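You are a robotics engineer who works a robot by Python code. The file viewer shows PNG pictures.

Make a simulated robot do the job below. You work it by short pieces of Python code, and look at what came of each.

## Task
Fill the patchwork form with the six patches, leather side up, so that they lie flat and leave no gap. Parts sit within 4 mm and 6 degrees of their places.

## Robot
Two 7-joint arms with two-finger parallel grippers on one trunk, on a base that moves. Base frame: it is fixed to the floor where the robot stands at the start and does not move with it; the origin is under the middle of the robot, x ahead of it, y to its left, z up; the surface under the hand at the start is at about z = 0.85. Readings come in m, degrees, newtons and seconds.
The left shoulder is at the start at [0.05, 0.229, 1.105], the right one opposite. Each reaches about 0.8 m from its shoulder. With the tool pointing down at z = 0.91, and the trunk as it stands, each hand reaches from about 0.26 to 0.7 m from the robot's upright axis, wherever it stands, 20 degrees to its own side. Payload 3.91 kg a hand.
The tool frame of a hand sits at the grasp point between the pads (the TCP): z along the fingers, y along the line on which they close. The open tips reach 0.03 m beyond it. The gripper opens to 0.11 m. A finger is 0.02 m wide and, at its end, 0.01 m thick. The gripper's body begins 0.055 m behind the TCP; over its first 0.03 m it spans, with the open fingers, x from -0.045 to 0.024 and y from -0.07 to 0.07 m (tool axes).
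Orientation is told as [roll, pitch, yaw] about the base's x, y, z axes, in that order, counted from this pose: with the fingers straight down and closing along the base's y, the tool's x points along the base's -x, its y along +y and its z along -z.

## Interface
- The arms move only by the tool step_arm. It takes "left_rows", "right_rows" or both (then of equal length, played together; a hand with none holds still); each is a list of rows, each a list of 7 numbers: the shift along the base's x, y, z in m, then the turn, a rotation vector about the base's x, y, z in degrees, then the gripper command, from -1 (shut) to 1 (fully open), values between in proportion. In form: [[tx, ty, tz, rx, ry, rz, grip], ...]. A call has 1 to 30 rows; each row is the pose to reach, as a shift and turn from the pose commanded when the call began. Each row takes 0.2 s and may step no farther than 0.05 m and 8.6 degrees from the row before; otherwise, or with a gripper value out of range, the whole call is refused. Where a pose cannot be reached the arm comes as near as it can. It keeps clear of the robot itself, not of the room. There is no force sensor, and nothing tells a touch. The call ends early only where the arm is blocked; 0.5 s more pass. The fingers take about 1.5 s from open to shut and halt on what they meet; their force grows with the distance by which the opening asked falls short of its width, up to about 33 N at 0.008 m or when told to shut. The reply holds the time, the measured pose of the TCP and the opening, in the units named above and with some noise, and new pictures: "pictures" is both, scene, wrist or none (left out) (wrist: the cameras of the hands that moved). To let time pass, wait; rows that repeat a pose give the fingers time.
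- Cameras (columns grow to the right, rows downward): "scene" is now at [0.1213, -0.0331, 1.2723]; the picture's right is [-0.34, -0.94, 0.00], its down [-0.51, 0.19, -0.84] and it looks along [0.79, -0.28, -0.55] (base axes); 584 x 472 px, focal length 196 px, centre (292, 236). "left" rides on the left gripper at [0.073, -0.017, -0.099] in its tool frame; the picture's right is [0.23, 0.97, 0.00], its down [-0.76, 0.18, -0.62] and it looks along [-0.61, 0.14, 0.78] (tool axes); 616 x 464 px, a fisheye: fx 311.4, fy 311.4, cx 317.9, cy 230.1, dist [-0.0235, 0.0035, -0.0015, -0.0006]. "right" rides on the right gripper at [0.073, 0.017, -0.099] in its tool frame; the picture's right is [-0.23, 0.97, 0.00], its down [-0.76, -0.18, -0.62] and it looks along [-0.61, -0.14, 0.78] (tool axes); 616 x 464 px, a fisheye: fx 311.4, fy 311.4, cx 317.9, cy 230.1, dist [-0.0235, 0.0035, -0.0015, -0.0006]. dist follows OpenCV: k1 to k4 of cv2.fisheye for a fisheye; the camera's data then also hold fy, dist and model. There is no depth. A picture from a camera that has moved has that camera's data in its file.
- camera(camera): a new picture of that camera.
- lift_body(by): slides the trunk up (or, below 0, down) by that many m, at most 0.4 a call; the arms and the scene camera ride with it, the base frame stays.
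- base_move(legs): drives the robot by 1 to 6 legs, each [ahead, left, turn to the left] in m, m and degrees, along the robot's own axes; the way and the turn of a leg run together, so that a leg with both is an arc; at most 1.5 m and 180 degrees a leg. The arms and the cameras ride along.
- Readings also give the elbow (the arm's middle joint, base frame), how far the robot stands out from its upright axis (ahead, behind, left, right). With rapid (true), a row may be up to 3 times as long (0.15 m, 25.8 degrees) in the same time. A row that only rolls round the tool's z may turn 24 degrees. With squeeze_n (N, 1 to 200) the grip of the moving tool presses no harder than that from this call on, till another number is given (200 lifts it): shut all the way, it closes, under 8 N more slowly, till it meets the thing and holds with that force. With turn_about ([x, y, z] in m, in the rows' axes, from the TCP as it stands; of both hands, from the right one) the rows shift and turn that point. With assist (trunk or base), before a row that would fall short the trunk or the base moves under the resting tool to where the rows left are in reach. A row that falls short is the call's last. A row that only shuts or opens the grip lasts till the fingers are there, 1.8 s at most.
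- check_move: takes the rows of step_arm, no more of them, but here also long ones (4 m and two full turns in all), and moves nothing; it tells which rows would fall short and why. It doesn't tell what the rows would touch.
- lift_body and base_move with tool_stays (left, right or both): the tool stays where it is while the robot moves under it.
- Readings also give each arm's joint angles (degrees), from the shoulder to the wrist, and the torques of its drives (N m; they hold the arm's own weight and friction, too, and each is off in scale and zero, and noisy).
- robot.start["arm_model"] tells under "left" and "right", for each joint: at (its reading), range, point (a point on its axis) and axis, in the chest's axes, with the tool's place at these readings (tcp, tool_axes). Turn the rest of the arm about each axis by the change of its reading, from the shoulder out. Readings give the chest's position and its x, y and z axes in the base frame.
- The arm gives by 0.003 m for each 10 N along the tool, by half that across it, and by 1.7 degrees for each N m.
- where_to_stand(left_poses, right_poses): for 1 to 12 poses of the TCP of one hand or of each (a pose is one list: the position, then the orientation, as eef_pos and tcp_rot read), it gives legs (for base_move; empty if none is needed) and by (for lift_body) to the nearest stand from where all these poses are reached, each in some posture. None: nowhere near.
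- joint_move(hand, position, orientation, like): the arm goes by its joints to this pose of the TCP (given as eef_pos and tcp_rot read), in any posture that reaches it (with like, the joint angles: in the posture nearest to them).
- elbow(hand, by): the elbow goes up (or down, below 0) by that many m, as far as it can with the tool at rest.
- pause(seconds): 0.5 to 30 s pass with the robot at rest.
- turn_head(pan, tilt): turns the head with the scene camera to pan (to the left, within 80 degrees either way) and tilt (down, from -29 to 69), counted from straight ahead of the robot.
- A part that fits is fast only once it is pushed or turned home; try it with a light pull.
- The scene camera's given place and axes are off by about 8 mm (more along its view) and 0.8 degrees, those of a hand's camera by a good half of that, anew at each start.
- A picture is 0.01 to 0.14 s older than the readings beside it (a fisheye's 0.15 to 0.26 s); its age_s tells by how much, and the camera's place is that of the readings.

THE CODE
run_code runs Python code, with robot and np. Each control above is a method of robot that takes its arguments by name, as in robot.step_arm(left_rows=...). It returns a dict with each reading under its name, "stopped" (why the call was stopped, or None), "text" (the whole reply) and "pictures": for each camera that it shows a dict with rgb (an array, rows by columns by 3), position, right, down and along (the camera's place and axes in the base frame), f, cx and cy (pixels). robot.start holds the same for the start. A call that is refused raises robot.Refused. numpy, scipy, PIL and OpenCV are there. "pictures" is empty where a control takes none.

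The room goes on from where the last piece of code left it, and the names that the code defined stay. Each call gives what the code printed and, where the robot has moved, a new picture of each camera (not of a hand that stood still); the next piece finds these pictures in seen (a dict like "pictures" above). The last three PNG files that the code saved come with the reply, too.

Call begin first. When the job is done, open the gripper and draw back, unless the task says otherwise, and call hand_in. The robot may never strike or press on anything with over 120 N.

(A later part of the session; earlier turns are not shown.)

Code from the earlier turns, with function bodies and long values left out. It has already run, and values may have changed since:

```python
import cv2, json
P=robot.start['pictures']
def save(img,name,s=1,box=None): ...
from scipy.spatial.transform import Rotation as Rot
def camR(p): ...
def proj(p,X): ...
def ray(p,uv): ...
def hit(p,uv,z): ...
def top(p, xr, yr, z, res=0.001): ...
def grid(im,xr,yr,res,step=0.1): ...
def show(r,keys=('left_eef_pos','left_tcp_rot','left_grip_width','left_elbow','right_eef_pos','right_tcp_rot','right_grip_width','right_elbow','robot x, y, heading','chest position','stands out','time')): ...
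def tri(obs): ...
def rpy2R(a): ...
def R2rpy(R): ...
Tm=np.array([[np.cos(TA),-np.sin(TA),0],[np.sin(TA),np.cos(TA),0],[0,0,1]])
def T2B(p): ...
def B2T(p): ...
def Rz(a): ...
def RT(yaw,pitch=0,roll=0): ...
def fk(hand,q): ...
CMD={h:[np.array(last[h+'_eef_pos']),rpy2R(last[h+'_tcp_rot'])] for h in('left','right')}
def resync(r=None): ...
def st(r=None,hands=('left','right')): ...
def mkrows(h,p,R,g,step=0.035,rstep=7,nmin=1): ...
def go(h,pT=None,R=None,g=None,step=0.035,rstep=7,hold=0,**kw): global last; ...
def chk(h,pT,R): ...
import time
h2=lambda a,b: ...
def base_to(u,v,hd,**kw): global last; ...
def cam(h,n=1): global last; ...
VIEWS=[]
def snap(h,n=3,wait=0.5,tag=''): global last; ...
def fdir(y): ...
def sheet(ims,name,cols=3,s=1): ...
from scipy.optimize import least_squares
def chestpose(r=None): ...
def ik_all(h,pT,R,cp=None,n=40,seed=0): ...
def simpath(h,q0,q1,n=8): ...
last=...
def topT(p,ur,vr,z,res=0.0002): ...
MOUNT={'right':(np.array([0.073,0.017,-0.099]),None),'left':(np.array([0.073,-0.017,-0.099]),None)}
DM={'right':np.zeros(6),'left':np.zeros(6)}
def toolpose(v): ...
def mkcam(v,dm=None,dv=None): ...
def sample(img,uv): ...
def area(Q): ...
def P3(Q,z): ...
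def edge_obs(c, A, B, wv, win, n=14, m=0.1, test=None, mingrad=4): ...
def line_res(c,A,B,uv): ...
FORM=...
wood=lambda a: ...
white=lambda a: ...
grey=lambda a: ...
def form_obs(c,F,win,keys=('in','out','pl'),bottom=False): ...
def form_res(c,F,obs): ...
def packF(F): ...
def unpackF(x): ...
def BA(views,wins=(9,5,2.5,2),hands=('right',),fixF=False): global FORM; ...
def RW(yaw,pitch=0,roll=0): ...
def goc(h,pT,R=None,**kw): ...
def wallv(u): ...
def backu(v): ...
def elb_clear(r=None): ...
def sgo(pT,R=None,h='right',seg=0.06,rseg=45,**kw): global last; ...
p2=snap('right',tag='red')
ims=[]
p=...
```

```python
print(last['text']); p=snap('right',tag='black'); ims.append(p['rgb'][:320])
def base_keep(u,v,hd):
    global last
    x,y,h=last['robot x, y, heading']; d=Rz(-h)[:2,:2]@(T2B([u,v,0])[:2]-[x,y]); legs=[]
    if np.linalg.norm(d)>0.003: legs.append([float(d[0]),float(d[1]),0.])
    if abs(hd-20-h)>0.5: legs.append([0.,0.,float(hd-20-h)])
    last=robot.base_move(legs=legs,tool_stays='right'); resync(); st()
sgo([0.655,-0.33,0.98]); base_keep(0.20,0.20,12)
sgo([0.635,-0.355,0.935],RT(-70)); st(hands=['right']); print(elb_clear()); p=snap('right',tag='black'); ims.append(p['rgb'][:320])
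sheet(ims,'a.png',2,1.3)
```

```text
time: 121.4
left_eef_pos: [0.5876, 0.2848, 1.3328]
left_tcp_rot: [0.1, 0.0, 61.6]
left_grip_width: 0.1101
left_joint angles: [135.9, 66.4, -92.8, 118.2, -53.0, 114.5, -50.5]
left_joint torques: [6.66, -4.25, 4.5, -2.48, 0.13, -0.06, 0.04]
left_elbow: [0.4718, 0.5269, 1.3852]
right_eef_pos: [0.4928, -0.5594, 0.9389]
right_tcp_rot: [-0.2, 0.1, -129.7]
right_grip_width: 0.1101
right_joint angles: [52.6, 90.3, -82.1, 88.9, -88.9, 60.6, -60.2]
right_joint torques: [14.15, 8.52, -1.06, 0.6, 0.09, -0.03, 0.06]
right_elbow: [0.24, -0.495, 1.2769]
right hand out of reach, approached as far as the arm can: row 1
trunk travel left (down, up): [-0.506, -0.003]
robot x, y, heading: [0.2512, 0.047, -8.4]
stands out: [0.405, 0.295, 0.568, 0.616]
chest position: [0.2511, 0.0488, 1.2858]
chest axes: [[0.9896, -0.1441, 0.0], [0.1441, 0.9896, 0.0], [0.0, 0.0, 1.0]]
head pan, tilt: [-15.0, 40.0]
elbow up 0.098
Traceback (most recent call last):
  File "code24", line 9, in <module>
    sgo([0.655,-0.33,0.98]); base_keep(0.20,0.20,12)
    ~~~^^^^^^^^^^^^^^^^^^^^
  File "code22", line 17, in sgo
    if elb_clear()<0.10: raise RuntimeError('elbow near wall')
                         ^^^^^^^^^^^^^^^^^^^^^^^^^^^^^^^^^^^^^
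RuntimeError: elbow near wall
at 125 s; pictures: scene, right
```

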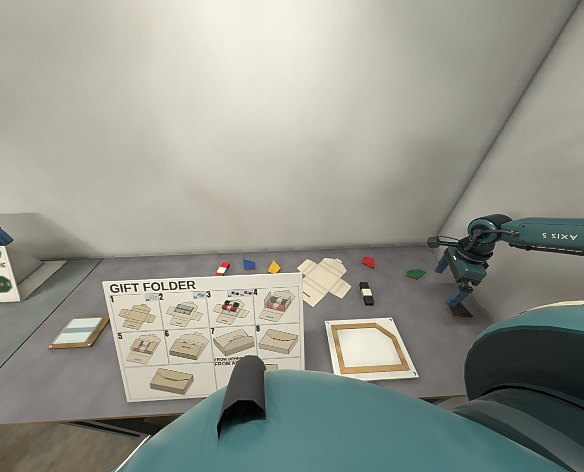

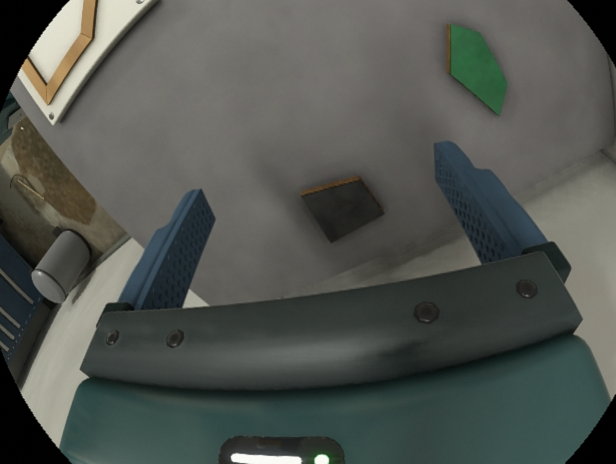

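```python
st(hands=['right']); base_keep(0.20,0.20,12)
sgo([0.635,-0.355,0.935],RT(-70)); st(hands=['right']); print(elb_clear()); p=snap('right',tag='black'); ims.append(p['rgb'][:320])
sheet(ims,'a.png',2,1.3)
```

```text
right T [ 0.656  -0.3311  0.9797] rpyT [-2.000e-01  1.000e-01 -1.097e+02] w 0.1101 elbT [ 0.402 -0.379  1.327] q [-9.3, 99.9, -22.0, 96.3, -82.2, 58.0, -55.6]
chestT [0.22  0.132 1.283] hdgT 11.6 t 125.0
left T [0.4358 0.538  1.3329] rpyT [ 0.   0.  81.8] w 0.1101 elbT [0.245 0.725 1.387] q [136.0, 66.3, -92.7, 117.9, -52.8, 114.7, -50.5]
right T [ 0.6552 -0.3321  0.9796] rpyT [-2.000e-01  1.000e-01 -1.097e+02] w 0.1101 elbT [ 0.376 -0.314  1.281] q [-8.3, 91.1, -14.7, 79.5, -84.2, 67.7, -70.2]
chestT [0.2   0.202 1.283] hdgT 11.8 t 127.3
right T [ 0.6357 -0.3537  0.938 ] rpyT [ -0.1   0.3 -70.4] w 0.1101 elbT [ 0.375 -0.312  1.272] q [-11.0, 89.7, -19.1, 75.5, -81.9, 61.0, -114.5]
chestT [0.2   0.201 1.283] hdgT 11.8 t 129.5
0.16396491995520113
at 131 s; pictures: scene, right, left, a.png
```

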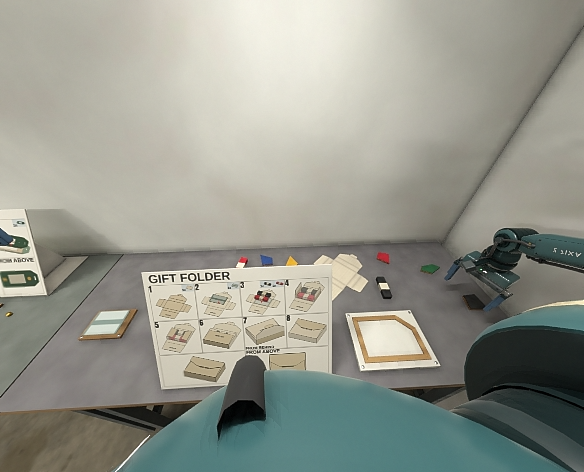

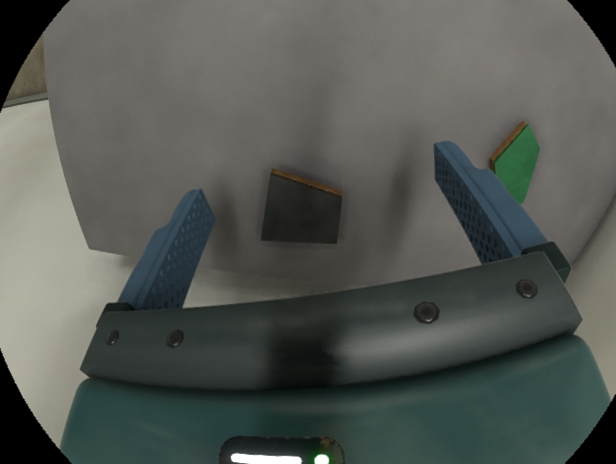

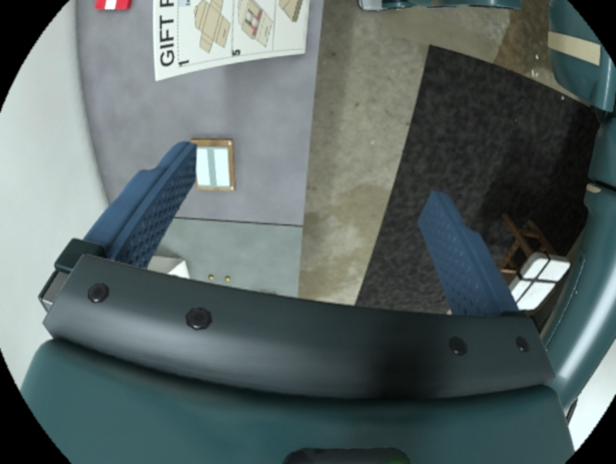

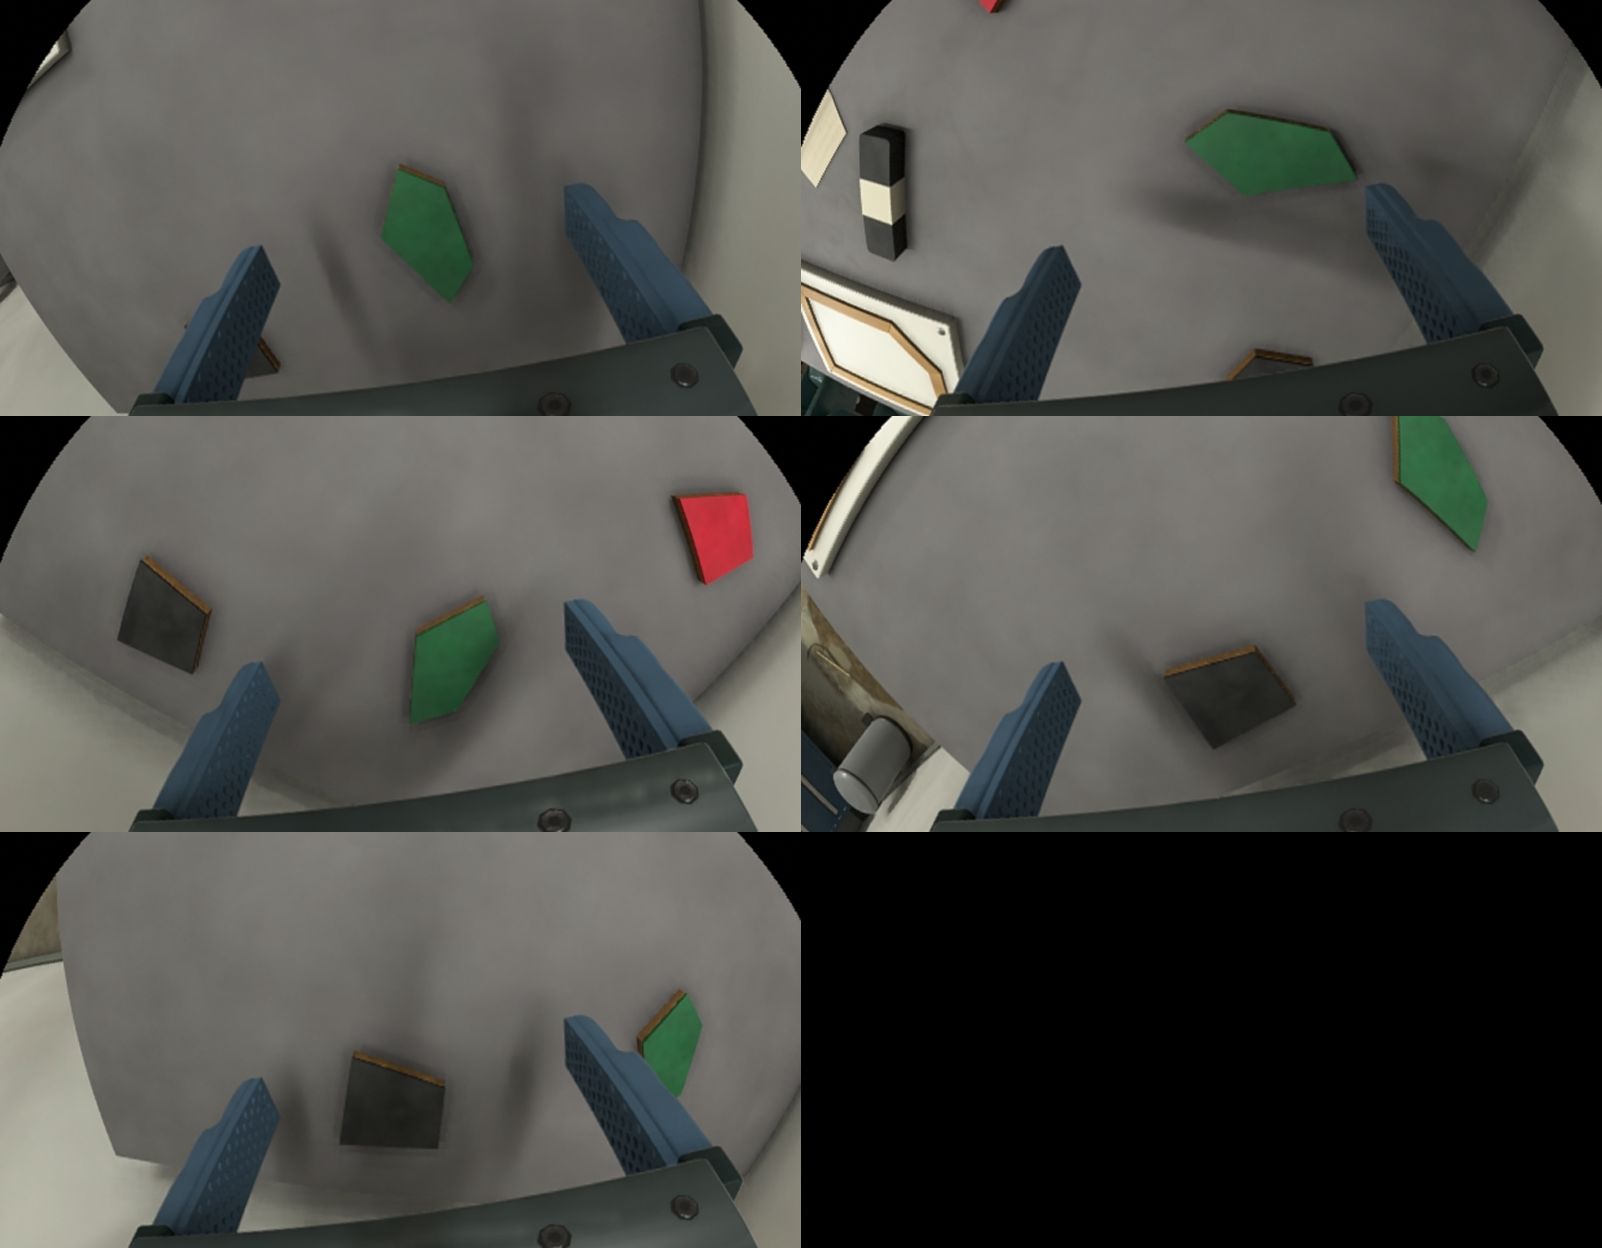

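```python
sgo([0.63,-0.30,1.0]); st(hands=['right'])
last=robot.elbow(hand='right',by=-0.06); st(hands=['right'])
def toolpose(v):
    Rm=MOUNT[v['hand']][1]; Rc=camR(v).T@Rm.T; pc=v['position']-Rc@MOUNT[v['hand']][0]
    R=Rot.from_matrix([Rc,v['R']]).mean().as_matrix()
    return (pc+v['tcp'])/2,R
def P3(Q,z):
    Q=np.asarray(Q); return Q@Tm[:,:2].T+np.array([0,0,z])
def gn(fs,x,iters=6,eps=1e-6):
    # fs: list of (function, indices); robust Gauss-Newton
    for it in range(iters):
        H=np.zeros((len(x),len(x))); g=np.zeros(len(x))
        for f,idx,rob in fs:
            r0=f(x)
            if len(r0)==0: continue
            J=np.zeros((len(r0),len(idx)))
            for k,i in enumerate(idx):
                y=x.copy(); y[i]+=eps; J[:,k]=(f(y)-r0)/eps
            w=1/(1+r0**2/2) if rob else np.ones(len(r0))
            H[np.ix_(idx,idx)]+=J.T@(J*w[:,None]); g[idx]+=J.T@(w*r0)
        x=x-np.linalg.solve(H,g)
    return x,np.sqrt(np.diag(np.linalg.inv(H)))
SV=np.array([.0005]*3+[np.radians(.06)]*3)
def BA(views,wins=(6,3,2)):
    global FORM
    for win in wins:
        OB=[form_obs(mkcam(v),FORM,win) for v in views]; F0=packF(FORM)
        x=np.r_[F0,DM['right'],DM['left'],np.concatenate([v.get('dv',np.zeros(6)) for v in views])]
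        fs=[(lambda x:np.r_[x[30:42]/np.array(([.004]*3+[.01]*3)*2),(x[:30]-F0)/0.02],list(range(42)),False)]
        for j,v in enumerate(views):
            o=30 if v['hand']=='right' else 36; sl=list(range(42+6*j,48+6*j))
            fs.append((lambda x,j=j,v=v,o=o,sl=sl:form_res(mkcam(v,x[o:o+6],x[sl]),unpackF(x[:30]),OB[j])/0.5,list(range(30))+list(range(o,o+6))+sl,True))
            fs.append((lambda x,sl=sl:x[sl]/SV,sl,False))
        x,sd=gn(fs,x,3)
        FORM=unpackF(x[:30].copy()); DM['right']=x[30:36].copy(); DM['left']=x[36:42].copy()
        for j,v in enumerate(views): v['dv']=x[42+6*j:48+6*j].copy()
        rr=np.concatenate([form_res(mkcam(v),FORM,o) for v,o in zip(views,OB)]); print(win,len(rr),np.median(abs(rr)),rr.std())
    print('sd',(sd[28:42]*1000).round(2))
for v in VIEWS: v.pop('tp',None)
FV=[v for v in VIEWS if v['tag'] in('form','over')]
t0=time.time(); BA(FV); print(time.time()-t0)
print(FORM); print(DM['right'][:3]*1000,np.degrees(DM['right'][3:]))
for v in FV: print((v['dv'][:3]*1000).round(2),np.degrees(v['dv'][3:]).round(2),((v['tp'][0]+v['dv'][:3]-v['cmd'][0])*1000).round(2))
Q=FORM['in']; print(np.linalg.norm(np.roll(Q,-1,0)-Q,axis=1), np.degrees(np.arctan2(*(np.roll(Q,-1,0)-Q).T[::-1])))
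```

```text
right T [ 0.6299 -0.3002  1.0011] rpyT [  0.3   0.1 -70.1] w 0.1101 elbT [ 0.386 -0.296  1.366] q [-7.7, 108.1, -30.0, 92.9, -69.4, 52.8, -106.0]
chestT [0.2   0.201 1.283] hdgT 11.8 t 132.2
right T [ 0.6306 -0.2997  1.0021] rpyT [  0.2   0.2 -70.1] w 0.1101 elbT [ 0.351 -0.316  1.309] q [31.3, 98.2, -55.1, 92.8, -83.3, 66.2, -102.6]
chestT [0.2   0.202 1.281] hdgT 11.8 t 133.8
6 2029 0.12136979877770913 0.2714446756298926
3 2021 0.11488156840932397 0.25167473452201833
2 2020 0.11532017885450516 0.2380494713855527
sd [ 0.81  0.81  0.3   0.32  0.73  0.78  0.76  2.11  4.    4.    4.   10.
 10.   10.  ]
27.905126810073853
{'in': array([[ 0.49124772, -0.00087179],
       [ 0.48941941, -0.15132618],
       [ 0.55319764, -0.15226852],
       [ 0.58729059, -0.11892146],
       [ 0.58887923, -0.00210347]]), 'out': array([[ 0.47779176,  0.01292764],
       [ 0.47542292, -0.16494333],
       [ 0.55862025, -0.16609775],
       [ 0.60093923, -0.12494018],
       [ 0.60263877,  0.01144088]]), 'pl': array([[ 0.4631916 ,  0.02886393],
       [ 0.46039504, -0.17992776],
       [ 0.61515382, -0.18181717],
       [ 0.61766877,  0.02660801]]), 'zr': np.float64(0.8664274702314598), 'zp': np.float64(0.8631597117994874)}
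[-2.6714328  -1.25786206  3.24501478] [ 0.03975263 -0.36137017 -0.86025621]
[ 0.4  -0.58 -0.52] [-0.04 -0.02 -0.  ] [-0.84  0.78  0.65]
[-0.11  0.31  0.41] [ 0.   -0.06 -0.01] [-0.95  0.87  1.05]
[-0.79 -0.03 -0.27] [-0.02  0.02 -0.02] [0.34 1.15 0.72]
[ 0.1  -0.26 -0.44] [-0.05 -0.02  0.  ] [0.94 1.09 0.21]
[ 0.26 -0.12 -0.6 ] [-0.01 -0.02 -0.  ] [1.21 0.91 0.8 ]
[ 0.17 -0.69  0.4 ] [-0.01  0.    0.02] [0.59 0.62 0.69]
[ 0.21  0.04 -0.35] [-0.02  0.02 -0.05] [0.69 0.77 0.64]
[-0.42  0.34  0.39] [ 0.03 -0.05  0.05] [-0.32  0.29  1.67]
[-0.14 -0.05  0.39] [0.02 0.04 0.03] [0.33 0.26 1.16]
[-0.41  0.34  0.12] [0.04 0.03 0.02] [0.26 0.33 1.48]
[0.44 0.33 0.17] [ 0.   -0.   -0.01] [-0.36 -0.37  1.1 ]
[ 0.45  0.07 -0.41] [-0.02 -0.01 -0.05] [-0.59 -0.19  0.78]
[-0.15  0.3   0.71] [0.   0.   0.02] [-0.05 -0.95  1.07]
[0.1504655  0.06378519 0.0476902  0.1168288  0.09763927] [-90.69622079  -0.8464911   44.36632492  89.22086912 179.27721849]
at 134 s; pictures: scene, right
```

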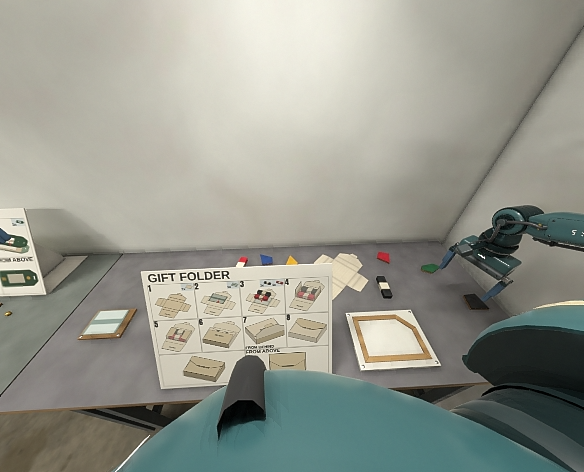

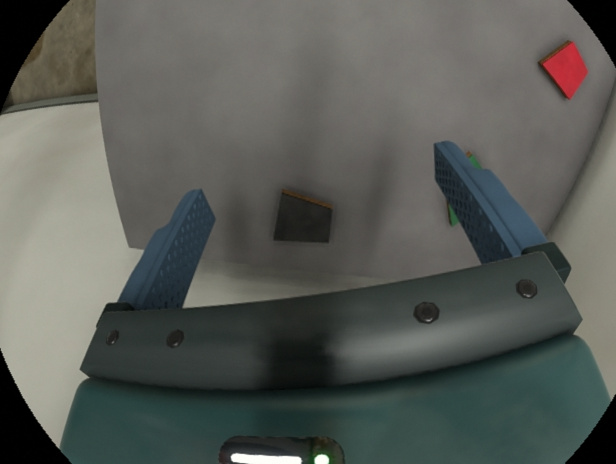

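```python
sgo([0.62,-0.22,1.02]); st(hands=['right'])
sol=ik_all('right',[0.62,-0.22,1.02],RT(-70),n=25)
for o in sol: print(round(o[0]),o[1],o[2])
sol=[o for o in sol if o[1][1]<88 and o[1][5]>0 and 60<o[1][0]<125]
if sol: simpath('right',last['right_joint angles'],sol[0][1],4)
```

```text
right T [ 0.6203 -0.221   1.0233] rpyT [  0.3   0.1 -70.1] w 0.1101 elbT [ 0.355 -0.316  1.309] q [31.9, 98.5, -50.4, 108.1, -88.6, 70.2, -86.0]
chestT [0.2   0.202 1.281] hdgT 11.8 t 135.4
36 [ 11. 102. -34. 108. -85.  64. -87.] [ 0.363 -0.31   1.338]
36 [ 84.  96. -97. 108.  86. -77.  94.] [ 0.345 -0.319  1.28 ]
17 [ -24.  130.  -26.  108.  -53.   35. -101.] [ 0.437 -0.233  1.448]
12 [  65.   -8.   80.  108.  -67. -103.  -13.] [0.565 0.07  1.152]
12 [ -15.   63.   24.  108.   67. -103.   87.] [ 0.334 -0.29   1.148]
7 [ -32.  140.  -29.  108.  -29.   27. -118.] [ 0.47  -0.188  1.469]
4 [120.   8. 130. 108.  65.  43. 168.] [ 0.571 -0.015  1.424]
3 [ 137.   25.  144.  108. -160.  -26.   21.] [ 0.519 -0.113  1.472]
[ 0.62 -0.22  1.02] [ 0.62 -0.22  1.21] [ 0.35 -0.32  1.31]
[ 0.65 -0.    1.45] [ 0.59 -0.18  1.48] [ 0.43 -0.29  1.25]
[ 0.27 -0.19  1.6 ] [ 0.4  -0.31  1.52] [ 0.52 -0.23  1.25]
[ 0.24 -0.41  1.23] [ 0.41 -0.38  1.32] [ 0.58 -0.13  1.32]
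[ 0.62 -0.22  1.02] [ 0.62 -0.22  1.21] [ 0.57 -0.01  1.42]
at 135 s; pictures: scene, right
```

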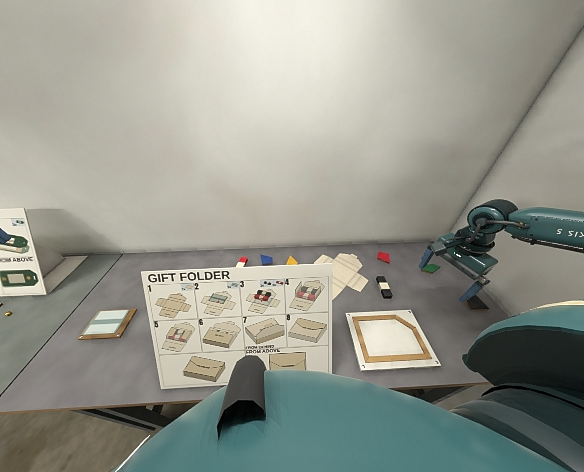

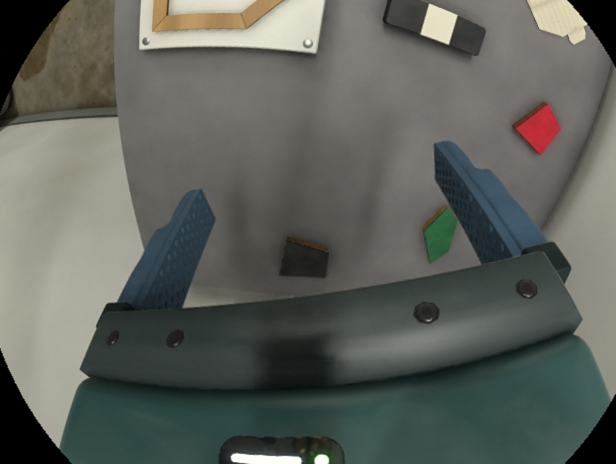

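```python
last=robot.elbow(hand='right',by=-0.03); st(hands=['right'])
sgo([0.68,-0.15,1.02]); st(hands=['right'])
sgo([0.56,-0.05,0.98],RT(-80)); st(hands=['right'])
def grip(w,h='right',hold=1,**kw):
    g=float(np.clip(w/0.055-1,-1,1)); return go(h,g=g,hold=hold,**kw)
FP=[]
for w in (0.11,0.085,0.06,0.035,0.01):
    grip(w); p=snap('right',tag='fing'); FP.append(p); print(w,p['w'])
grip(0.11)
sheet([p['rgb'][120:300,150:510] for p in FP],'a.png',2,2.3)
```

```text
right T [ 0.621  -0.2194  1.0253] rpyT [  0.3   0.2 -70.1] w 0.1101 elbT [ 0.344 -0.319  1.298] q [61.6, 96.5, -76.8, 107.9, -91.6, 74.4, -86.2]
chestT [0.201 0.201 1.283] hdgT 11.8 t 137.4
right T [ 0.6798 -0.1485  1.0242] rpyT [  0.2   0.2 -70.1] w 0.1101 elbT [ 0.422 -0.293  1.256] q [63.5, 80.4, -73.0, 102.2, -96.0, 81.8, -76.7]
chestT [0.201 0.201 1.283] hdgT 11.8 t 139.0
right T [ 0.5608 -0.0486  0.9833] rpyT [  0.3   0.  -80.1] w 0.1101 elbT [ 0.411 -0.3    1.25 ] q [54.5, 81.7, -77.5, 131.2, -109.3, 76.3, -36.9]
chestT [0.201 0.201 1.283] hdgT 11.8 t 141.4
0.11 0.1101
0.085 0.0851
0.06 0.0601
0.035 0.035
0.01 0.0102
at 153 s; pictures: scene, right, a.png
```

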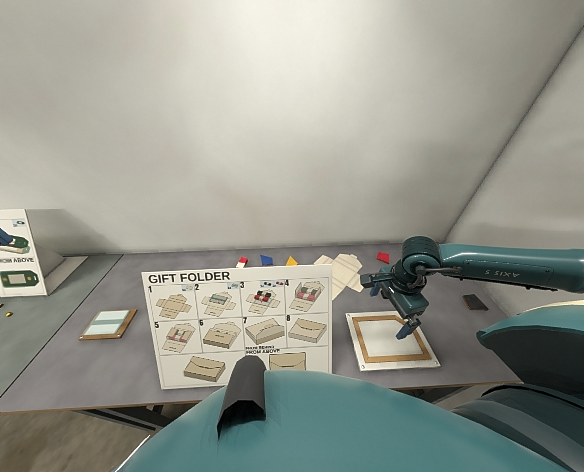

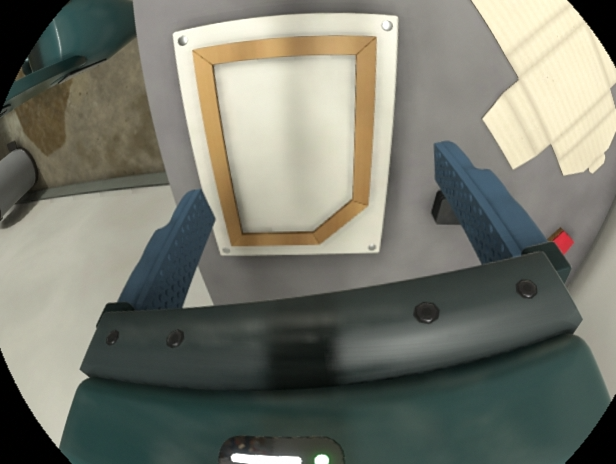

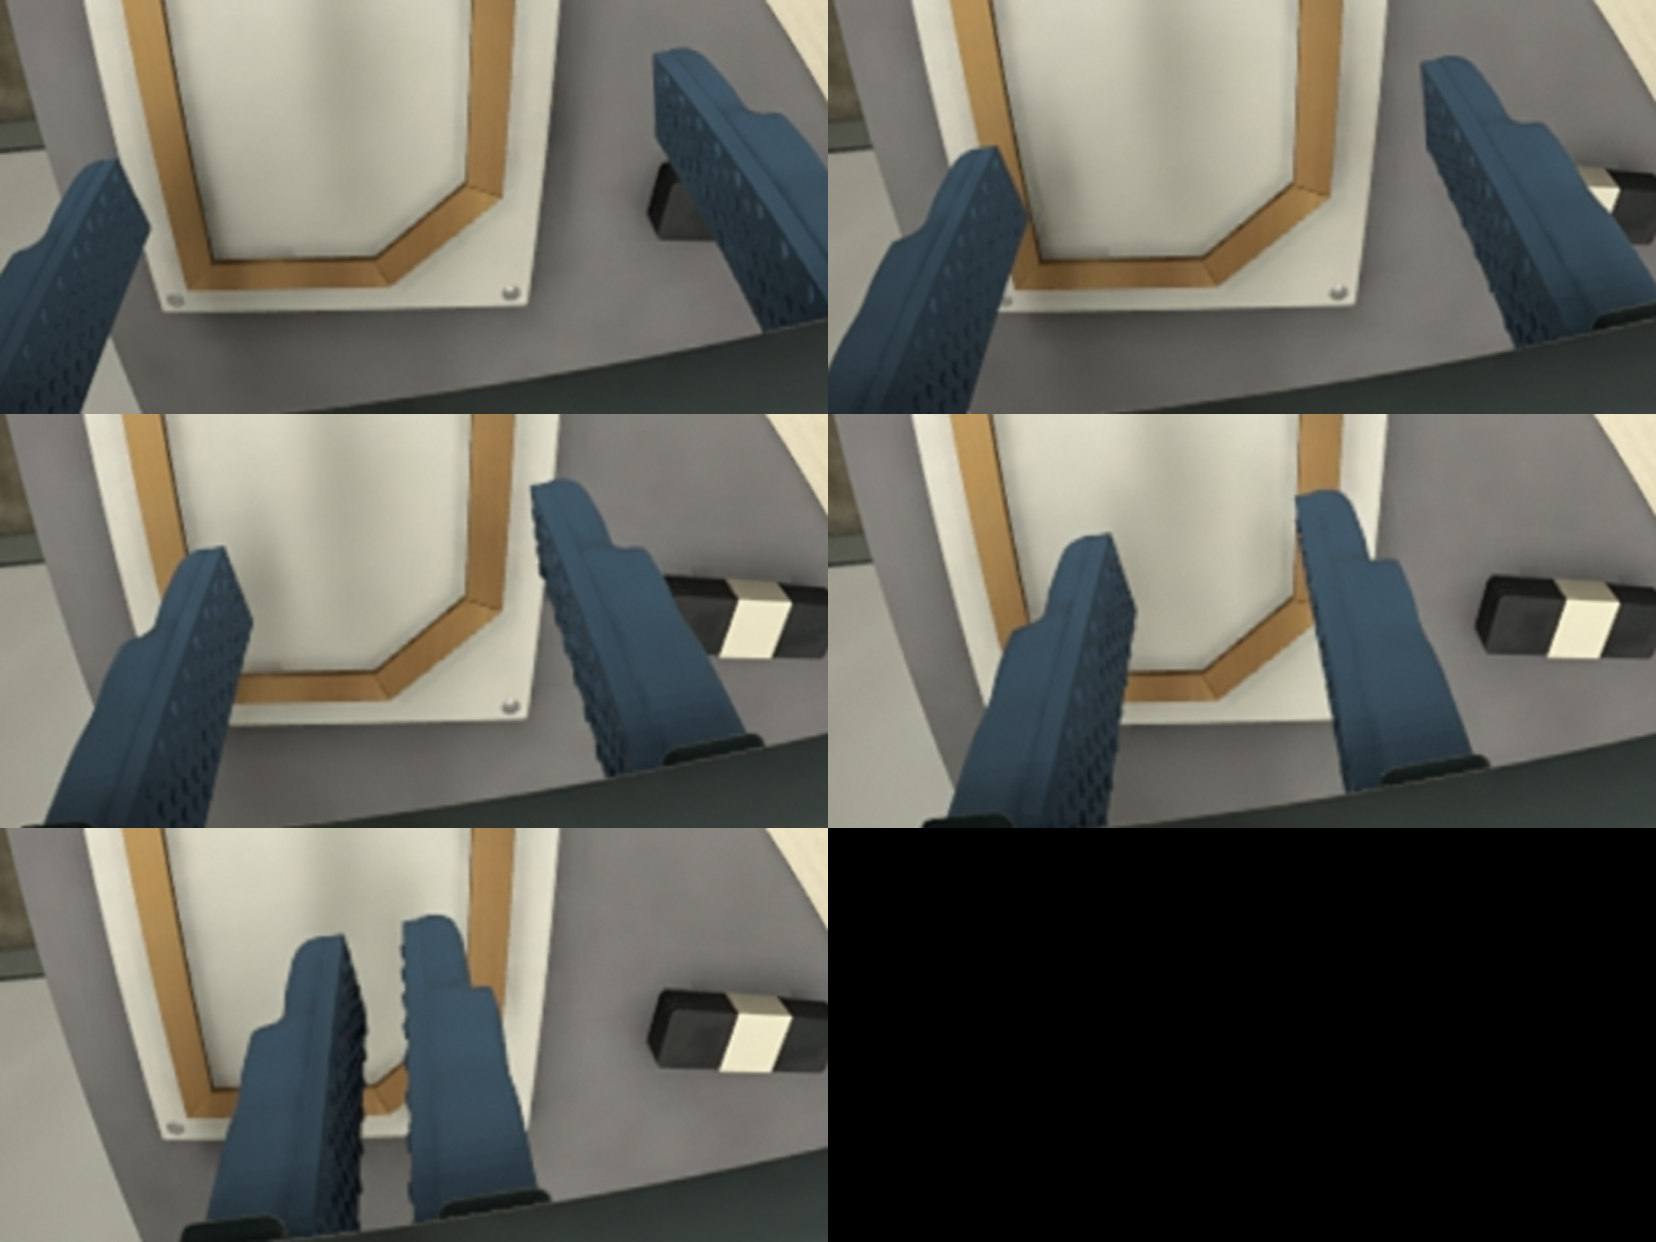

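```python
def toolcam(h='right',dm=None):
    dm=DM[h] if dm is None else dm; c={k:P[h][k] for k in('f','cx','cy','dist','model')}
    c['position']=MOUNT[h][0]+dm[:3]; c['right'],c['down'],c['along']=(Rot.from_rotvec(dm[3:]).as_matrix()@MOUNT[h][1]).T; return c
cv_=lambda X,Y:(150+(X+.5)/2.3-.5,120+(Y+.5)/2.3-.5)
near=[(-1,.1101,118,159),(1,.1101,654,54),(-1,.0851,168,146),(1,.0851,593,63),(-1,.0601,223,132),(1,.0601,531,72),(-1,.035,283,119),(1,.035,468,81),(-1,.0102,344,106),(1,.0102,402,93)]
far=[(-1,.1101,150,228),(1,.1101,655,137),(-1,.0851,198,215),(1,.0851,599,146)]
def ff(x):
    c=toolcam(); Rr=Rot.from_rotvec([x[6],0,x[5]]).as_matrix(); o=[]
    for L,a in((near,x[0]),(far,x[1])):
        for s,w,X,Y in L: o.append(proj(c,Rr@np.array([a,s*(w/2+x[2])+x[3],x[4]]))-cv_(X,Y))
    return np.concatenate(o)
s=least_squares(ff,[.01,-.01,0,0,.03,0,0],x_scale=1e-3); print((s.x[:5]*1000).round(2),np.degrees(s.x[5:]),s.fun.round(1))
ims=[]
for tag,cc in(('red',(0.852,-0.2)),('green',(0.778,-0.355)),('black',(0.627,-0.41))):
    ur=(cc[0]-0.05,cc[0]+0.05);vr=(cc[1]-0.05,cc[1]+0.05)
    for v in [v for v in VIEWS if v['tag']==tag][-2:]:
        ims.append(grid(topT(mkcam(v),ur,vr,0.863,0.0002),ur,vr,0.0002,0.02))
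sheet([ims[i] for i in(0,2,4,1,3,5)],'a.png',3)
```

```text
[10.03 -8.89  0.8   0.21 28.4 ] [0.12156273 0.18205682] [-0.6 -0.5 -0.1  0.1  0.1 -0.5  0.2 -0.2  0.3 -0.1 -0.1  0.  -0.2 -0.1
 -0.5  0.8 -0.2 -0.   0.5  0.6 -0.1 -0.3  0.2 -0.3  0.6  0.9 -0.  -0.4]
at 153 s; pictures: a.png
```

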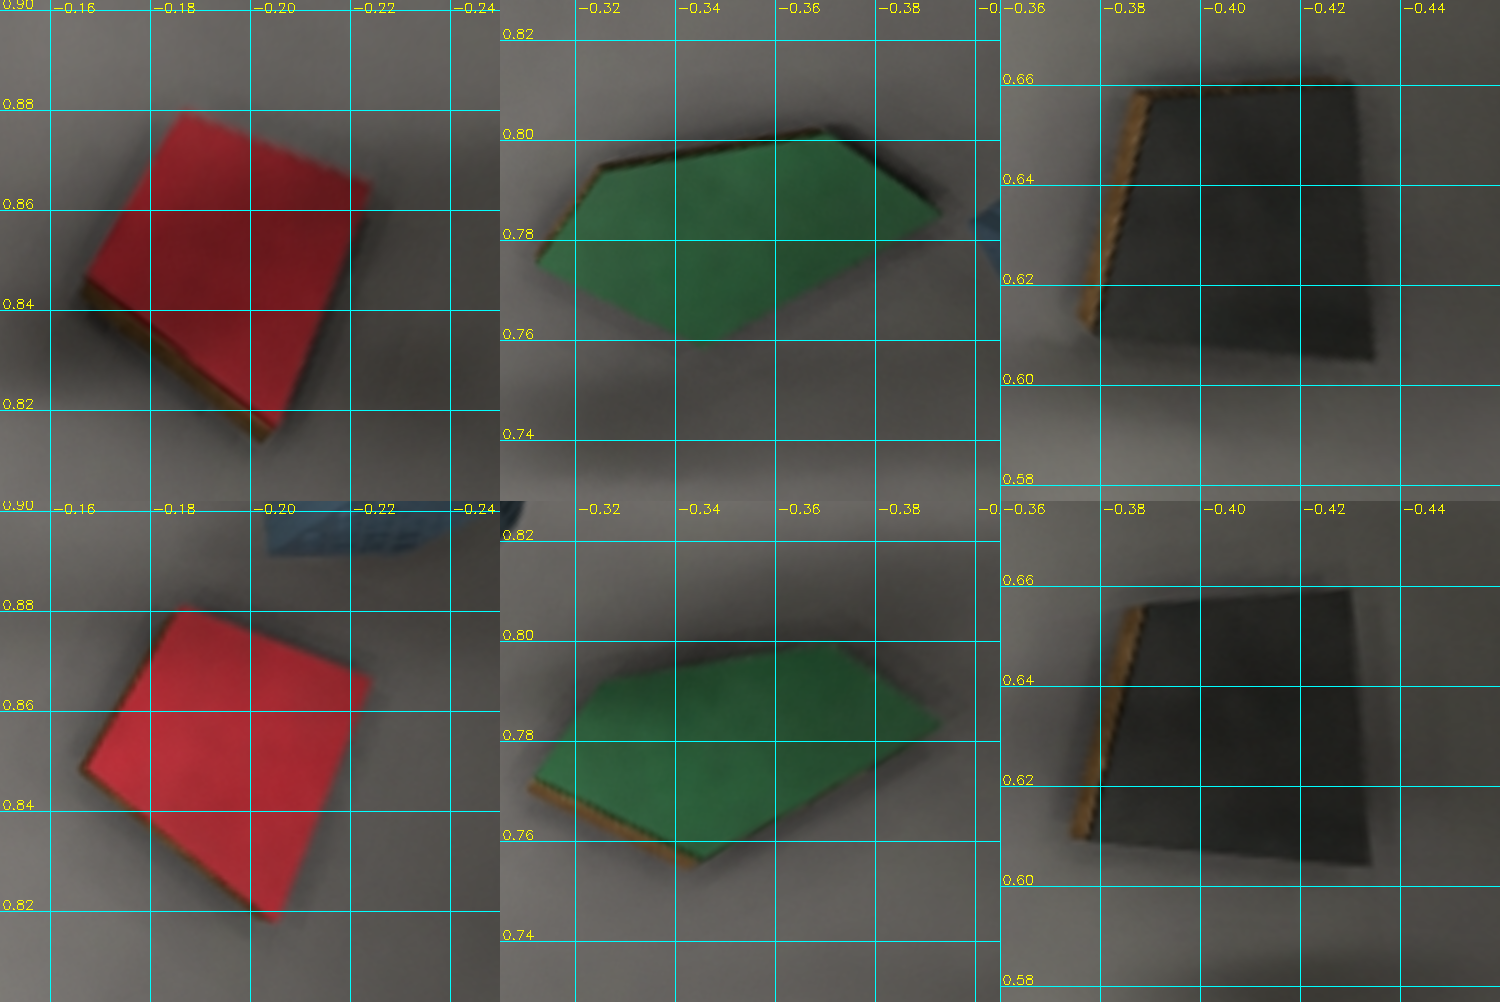

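```python
PAT={'red':np.array([[0.881,-0.187],[0.848,-0.1665],[0.818,-0.2055],[0.866,-0.2245]]),
 'green':np.array([[0.794,-0.326],[0.774,-0.3125],[0.758,-0.3455],[0.785,-0.3935],[0.801,-0.372]]),
 'black':np.array([[0.657,-0.390],[0.610,-0.3795],[0.605,-0.435],[0.660,-0.431]])}
for k in PAT:
    if area(PAT[k])<0: PAT[k]=PAT[k][::-1].copy()
ZT,ZB=0.860,0.852
def isfinger(a): return a[2]>a[0]*1.35 and a[2]>a[1]*1.08 and a[1]>a[0]*1.15 and a[2]<a[1]*1.55
COL={'red':(lambda a:a[0]>1.9*a[1] and a[0]>1.6*a[2],[.6,-1,0]),
 'green':(lambda a:a[1]>1.25*a[0] and a[1]>1.15*a[2],[-1,.9,0]),
 'black':(lambda a:a.max()<85 and a.max()-a.min()<16,[-.5,-.3,-.2]),
 'yellow':(lambda a:a[0]>2*a[2] and a[1]>1.6*a[2] and a[0]>110,[.3,.5,-.6]),
 'blue':(lambda a:a[2]>1.5*a[0] and a[2]>1.35*a[1],[-1,0,.8]),
 'brown':(lambda a:a[0]>1.4*a[1] and a[0]>1.8*a[2],[.8,-.2,-.8])}
cork=lambda a:a[0]>1.15*a[1] and a[0]>1.5*a[2]
def sidedist(a,b,cT): e=b-a; return (e[0]*(cT[1]-a[1])-e[1]*(cT[0]-a[0]))/np.linalg.norm(e)
def patch_obs(c,name,Q,zt,zb,win,bottom=True):
    obs=[]; cT=B2T(c['position']); N=len(Q); isc,wv=COL[name]
    for i in range(N):
        a,b=Q[i],Q[(i+1)%N]; sd=sidedist(a,b,cT); n=int(np.clip(np.linalg.norm(b-a)/0.003,5,18))
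        M=(a+b)/2; tpx=np.linalg.norm(proj(c,P3(M,zt))-proj(c,P3(M,zb))); H=cT[2]-zt
        wpx=-sd/H*(zt-zb)*311/np.linalg.norm(cT-[*M,zt])*0.85
        uv=edge_obs(c,P3(a,zt),P3(b,zt),wv,win,n,test=lambda i_,o_:isc(i_) and not isfinger(o_),mingrad=2)
        if len(uv) and (wpx<0.2 or name not in('brown',)): obs.append((i,0,uv,0.3 if wpx<0.2 else 1.2))
        if bottom and wpx>2.8:
            uv=edge_obs(c,P3(a,zb),P3(b,zb),[.3,-.1,-1],min(win,2.5),n,test=lambda i_,o_:cork(i_) and not isfinger(o_),mingrad=2)
            if len(uv): obs.append((i,1,uv,0.7))
    return obs
def patch_res(c,Q,zs,obs):
    return np.concatenate([line_res(c,P3(Q[i],zs[k]),P3(Q[(i+1)%len(Q)],zs[k]),uv)/s for i,k,uv,s in obs]+[np.zeros(0)])
def fit_patches(pv,wins=(5,3,2),zsd=0.01):
    # pv: name -> views
    global ZT,ZB
    views=[]
    for n in pv:
        for v in pv[n]:
            if not any(v is w for w in views): views.append(v)
    names=list(pv); Z0=np.array([ZT,ZB])
    for win in wins:
        x=[ZT,ZB]; ix={}
        for n in names: ix[n]=list(range(len(x),len(x)+PAT[n].size)); x+=list(PAT[n].ravel())
        fs=[]; iv=[]
        for v in views: iv.append(list(range(len(x),len(x)+6))); x+=list(v.get('dv',np.zeros(6)))
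        x=np.array(x); x0=x.copy(); nn=iv[0][0]
        fs.append((lambda x:np.r_[(x[:2]-Z0)/zsd,(x[2:nn]-x0[2:nn])/0.01],list(range(nn)),False)); cnt={n:0 for n in names}; k0=[]
        for j,v in enumerate(views):
            fs.append((lambda x,sl=iv[j]:x[sl]/SV,iv[j],False))
            for n in names:
                if any(v is w for w in pv[n]):
                    ob=patch_obs(mkcam(v),n,PAT[n],ZT,ZB,win); cnt[n]+=sum(len(o[2]) for o in ob)
                    fs.append((lambda x,v=v,n=n,ob=ob,sl=iv[j]:patch_res(mkcam(v,None,x[sl]),x[ix[n]].reshape(-1,2),x[:2],ob),[0,1]+ix[n]+iv[j],True)); k0.append(len(fs)-1)
        x,sd=gn(fs,x,3); ZT,ZB=x[:2]
        for n in names: PAT[n]=x[ix[n]].reshape(-1,2)
        for j,v in enumerate(views): v['dv']=x[iv[j]].copy()
        rr=np.concatenate([fs[k][0](x) for k in k0]); print(win,cnt,np.median(abs(rr)).round(2),round(ZT,4),round(ZB,4),(sd[:2]*1e3).round(2))
def descr(Q):
    E=np.roll(Q,-1,0)-Q; L=np.linalg.norm(E,axis=1); A=np.degrees(np.arctan2(E[:,1],E[:,0])); I=180-(A-np.roll(A,1))%360
    return 'L',(L*1000).round(1),'ang@v',I.round(1),'area',round(area(Q)*1e6)
tv=lambda t:[v for v in VIEWS if v['tag']==t]
fit_patches({'red':tv('red')+tv('green')[2:],'green':tv('green')+tv('black')[:1],'black':tv('black')+tv('green')[2:]})
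for n in PAT: print(n,descr(PAT[n]))
def overlay(c,polys,s=4,box=None,pad=25,zs=None):
    pts=[]; 
    for Q,z in polys:
        X=P3(Q,z) if Q.shape[1]==2 else Q
        pts.append(proj(c,np.concatenate([X[i]+(X[(i+1)%len(X)]-X[i])*np.linspace(0,1,8,endpoint=False)[:,None] for i in range(len(X))])))
    if box is None:
        A=np.concatenate(pts); box=(max(0,int(A[:,0].min())-pad),max(0,int(A[:,1].min())-pad),min(616,int(A[:,0].max())+pad),min(464,int(A[:,1].max())+pad))
    im=cv2.resize(np.ascontiguousarray(c['rgb'][box[1]:box[3],box[0]:box[2]]),None,fx=s,fy=s,interpolation=cv2.INTER_CUBIC)
    for k,uv in enumerate(pts): cv2.polylines(im,[np.round(((uv-box[:2]+.5)*s-.5)*16).astype(np.int32)],True,[(0,255,255),(255,0,255),(255,255,0)][k%3],1,cv2.LINE_AA,4)
    return im
sheet([overlay(mkcam(v),[(PAT[n],ZT),(PAT[n],ZB)],pad=10) for n in PAT for v in tv(n)[:2]],'a.png',3)
```

```text
5 {'red': 206, 'green': 255, 'black': 240} 0.19 0.8596 0.8524 [0.43 0.44]
3 {'red': 213, 'green': 260, 'black': 232} 0.19 0.8595 0.8523 [0.43 0.45]
2 {'red': 213, 'green': 260, 'black': 220} 0.19 0.8597 0.8524 [0.43 0.45]
red ('L', array([39.2, 50.4, 54.1, 41.8]), 'ang@v', array([99. , 98.8, 72.1, 90. ]), 'area', 2107)
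green ('L', array([24.1, 38.3, 56.6, 28.9, 46.9]), 'ang@v', array([135. ,  80.5, 124.9,  64.2, 135.4]), 'area', 2113)
black ('L', array([50.1, 58.2, 56.9, 42.1]), 'ang@v', array([108.1,  81.1,  81.1,  89.7]), 'area', 2637)
at 153 s; pictures: a.png
```

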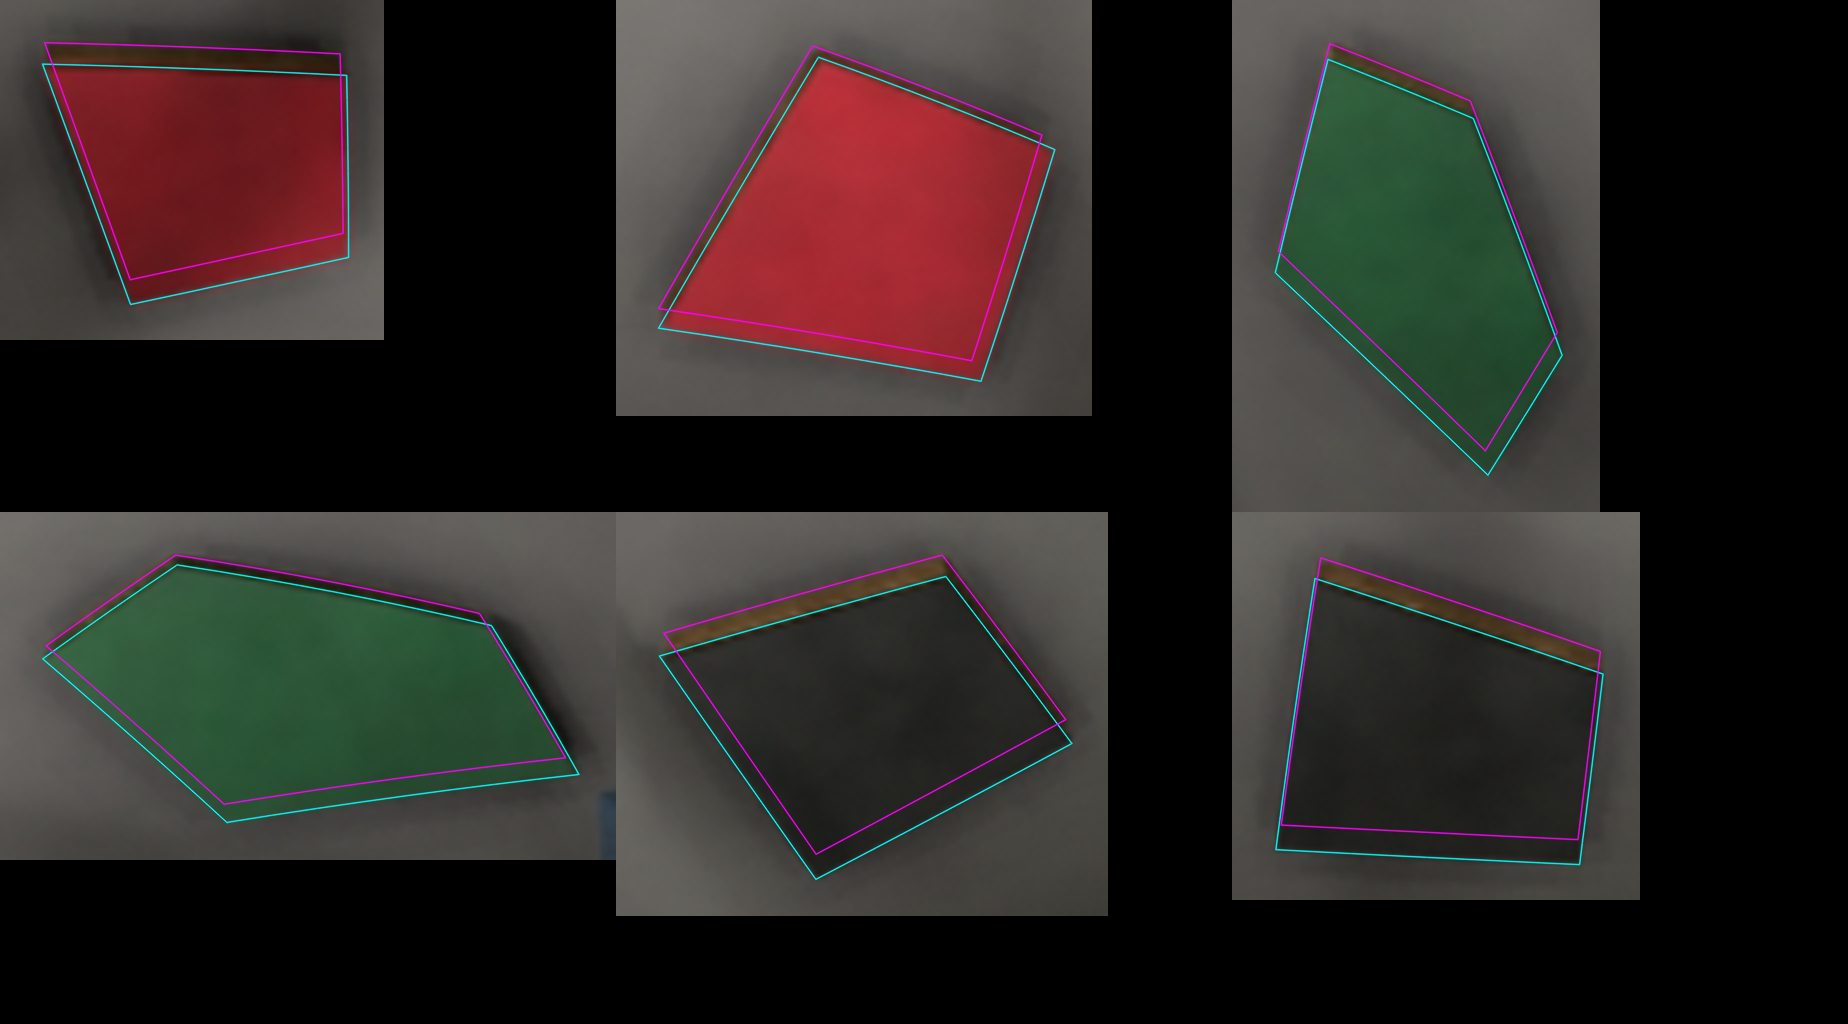

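```python
SIGN=np.array([[u,v,z] for s in np.linspace(0,1,12) for u,z in[(0.458+0.16*s,0.855+0.25*s)] for v in np.linspace(0.10,0.53,23)]+[[u,v,z] for v in(0.16,0.47) for u,z in((0.645,0.86),(0.61,0.92),(0.58,0.98))])
def segd(Pts,a,b):
    t=np.clip((Pts-a)@(b-a)/((b-a)@(b-a)),0,1); return np.linalg.norm(Pts-a-t[:,None]*(b-a),axis=1).min()
def clear(h,q,cp=None):
    c,Rc=cp or chestpose(); t,R,pts,_=fk(h,q); W=lambda p:B2T(Rc@p+c)
    S,E,Wr,T=W(pts[1]),W(pts[3]),W(pts[5]),W(t); cm=W(t+R@MOUNT[h][0]); b1,b2=W(t+R@[0,.06,-.07]),W(t+R@[0,-.06,-.07])
    return min(segd(SIGN,S,E)-0.075,segd(SIGN,E,Wr)-0.06,segd(SIGN,Wr,T)-0.05,segd(SIGN,cm,cm+[0,0,.05])-0.035,segd(SIGN,b1,b2)-0.04)
def ik_elb(h,pT,R,ez,q0,cp=None):
    c,Rc=cp or chestpose(); p=Rc.T@(T2B(pT)-c); Rt=Rc.T@R
    def f(q):
        t,Rr,pts,_=fk(h,q); return np.r_[(t-p)*5,Rot.from_matrix(Rr@Rt.T).as_rotvec(),(pts[3][2]+c[2]-ez)*0.3]
    s=least_squares(f,q0,x_scale=50); return s.x,s.cost
def cpose(u,v,hd,z=1.28): return T2B([u,v,z]),Rz(hd-20)
for bs in((0.21,0.25,35),(0.22,0.32,30)):
    cp=cpose(*bs); print(bs)
    for pos in([0.761,0.277,0.885],[0.88,0.288,0.885],[0.854,0.183,0.885],[0.78,0.25,1.0],[0.75,0.05,1.0]):
        for ez in(1.15,1.22,1.29):
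            q,cs=ik_elb('right',pos,RT(90),ez,[80,50,-100,80,-80,70,100],cp); print(pos,ez,q.round(0),'%.0e'%cs,round(clear('right',q,cp),3))
```

```text
(0.21, 0.25, 35)
[0.761, 0.277, 0.885] 1.15 [  51.   49.  -72.   87. -114.   77.  162.] 2e-15 0.011
[0.761, 0.277, 0.885] 1.22 [  75.   50. -107.   87.  -99.   62.  166.] 2e-15 0.05
[0.761, 0.277, 0.885] 1.29 [  96.   40. -141.   87.  -81.   44.  166.] 2e-23 0.067
[0.88, 0.288, 0.885] 1.15 [  59.   35.  -66.   48. -112.   77.  136.] 1e-20 -0.014
[0.88, 0.288, 0.885] 1.22 [  79.   34. -116.   48.  -74.   60.  137.] 3e-21 0.051
[0.88, 0.288, 0.885] 1.29 [  93.   13. -181.   48.    0.   44.  112.] 1e-05 0.096
[0.854, 0.183, 0.885] 1.15 [  46.   53.  -58.   70. -112.   77.  137.] 4e-26 0.046
[0.854, 0.183, 0.885] 1.22 [  73.   56. -103.   70.  -90.   61.  140.] 5e-16 0.079
[0.854, 0.183, 0.885] 1.29 [  97.   44. -150.   70.  -58.   42.  133.] 2e-18 0.11
[0.78, 0.25, 1.0] 1.15 [  46.   52.  -45.   96. -115.   99.  156.] 9e-16 0.034
[0.78, 0.25, 1.0] 1.22 [  68.   59.  -77.   96. -101.   85.  161.] 1e-15 0.068
[0.78, 0.25, 1.0] 1.29 [  96.   58. -114.   96.  -89.   70.  162.] 1e-16 0.068
[0.75, 0.05, 1.0] 1.15 [ 164.  116. -161.  110. -113.   99.  136.] 2e-16 0.054
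[0.75, 0.05, 1.0] 1.22 [ 148.  102. -157.  110. -103.   85.  140.] 2e-15 0.054
[0.75, 0.05, 1.0] 1.29 [ 46.  94. -65. 110. -94.  71. 142.] 1e-16 0.054
(0.22, 0.32, 30)
[0.761, 0.277, 0.885] 1.15 [  48.   53.  -69.   92. -115.   77.  157.] 2e-14 -0.006
[0.761, 0.277, 0.885] 1.22 [  74.   54. -106.   92. -102.   62.  162.] 8e-16 0.041
[0.761, 0.277, 0.885] 1.29 [  96.   44. -141.   92.  -85.   44.  163.] 4e-24 0.064
[0.88, 0.288, 0.885] 1.15 [  58.   38.  -67.   55. -111.   77.  133.] 8e-24 -0.018
[0.88, 0.288, 0.885] 1.22 [  78.   39. -112.   55.  -80.   60.  135.] 8e-26 0.05
[0.88, 0.288, 0.885] 1.29 [  96.   14. -181.   55.    0.   41.  106.] 4e-08 0.107
[0.854, 0.183, 0.885] 1.15 [  44.   55.  -56.   71. -112.   77.  131.] 1e-23 0.023
[0.854, 0.183, 0.885] 1.22 [  72.   58. -102.   71.  -91.   61.  134.] 3e-16 0.063
[0.854, 0.183, 0.885] 1.29 [  97.   47. -150.   71.  -59.   42.  128.] 1e-18 0.104
[0.78, 0.25, 1.0] 1.15 [  41.   55.  -41.   99. -114.   99.  151.] 3e-15 0.018
[0.78, 0.25, 1.0] 1.22 [  66.   63.  -75.   99. -102.   85.  155.] 3e-14 0.067
[0.78, 0.25, 1.0] 1.29 [  97.   62. -115.   99.  -90.   71.  157.] 1e-15 0.068
[0.75, 0.05, 1.0] 1.15 [ 162.  116. -157.  107. -113.   99.  126.] 2e-25 0.054
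[0.75, 0.05, 1.0] 1.22 [ 143.  103. -151.  107. -103.   85.  130.] 3e-17 0.054
[0.75, 0.05, 1.0] 1.29 [ 57.  96. -76. 107. -93.  71. 132.] 3e-20 0.054
at 153 s; pictures: none, as the robot has not moved
```

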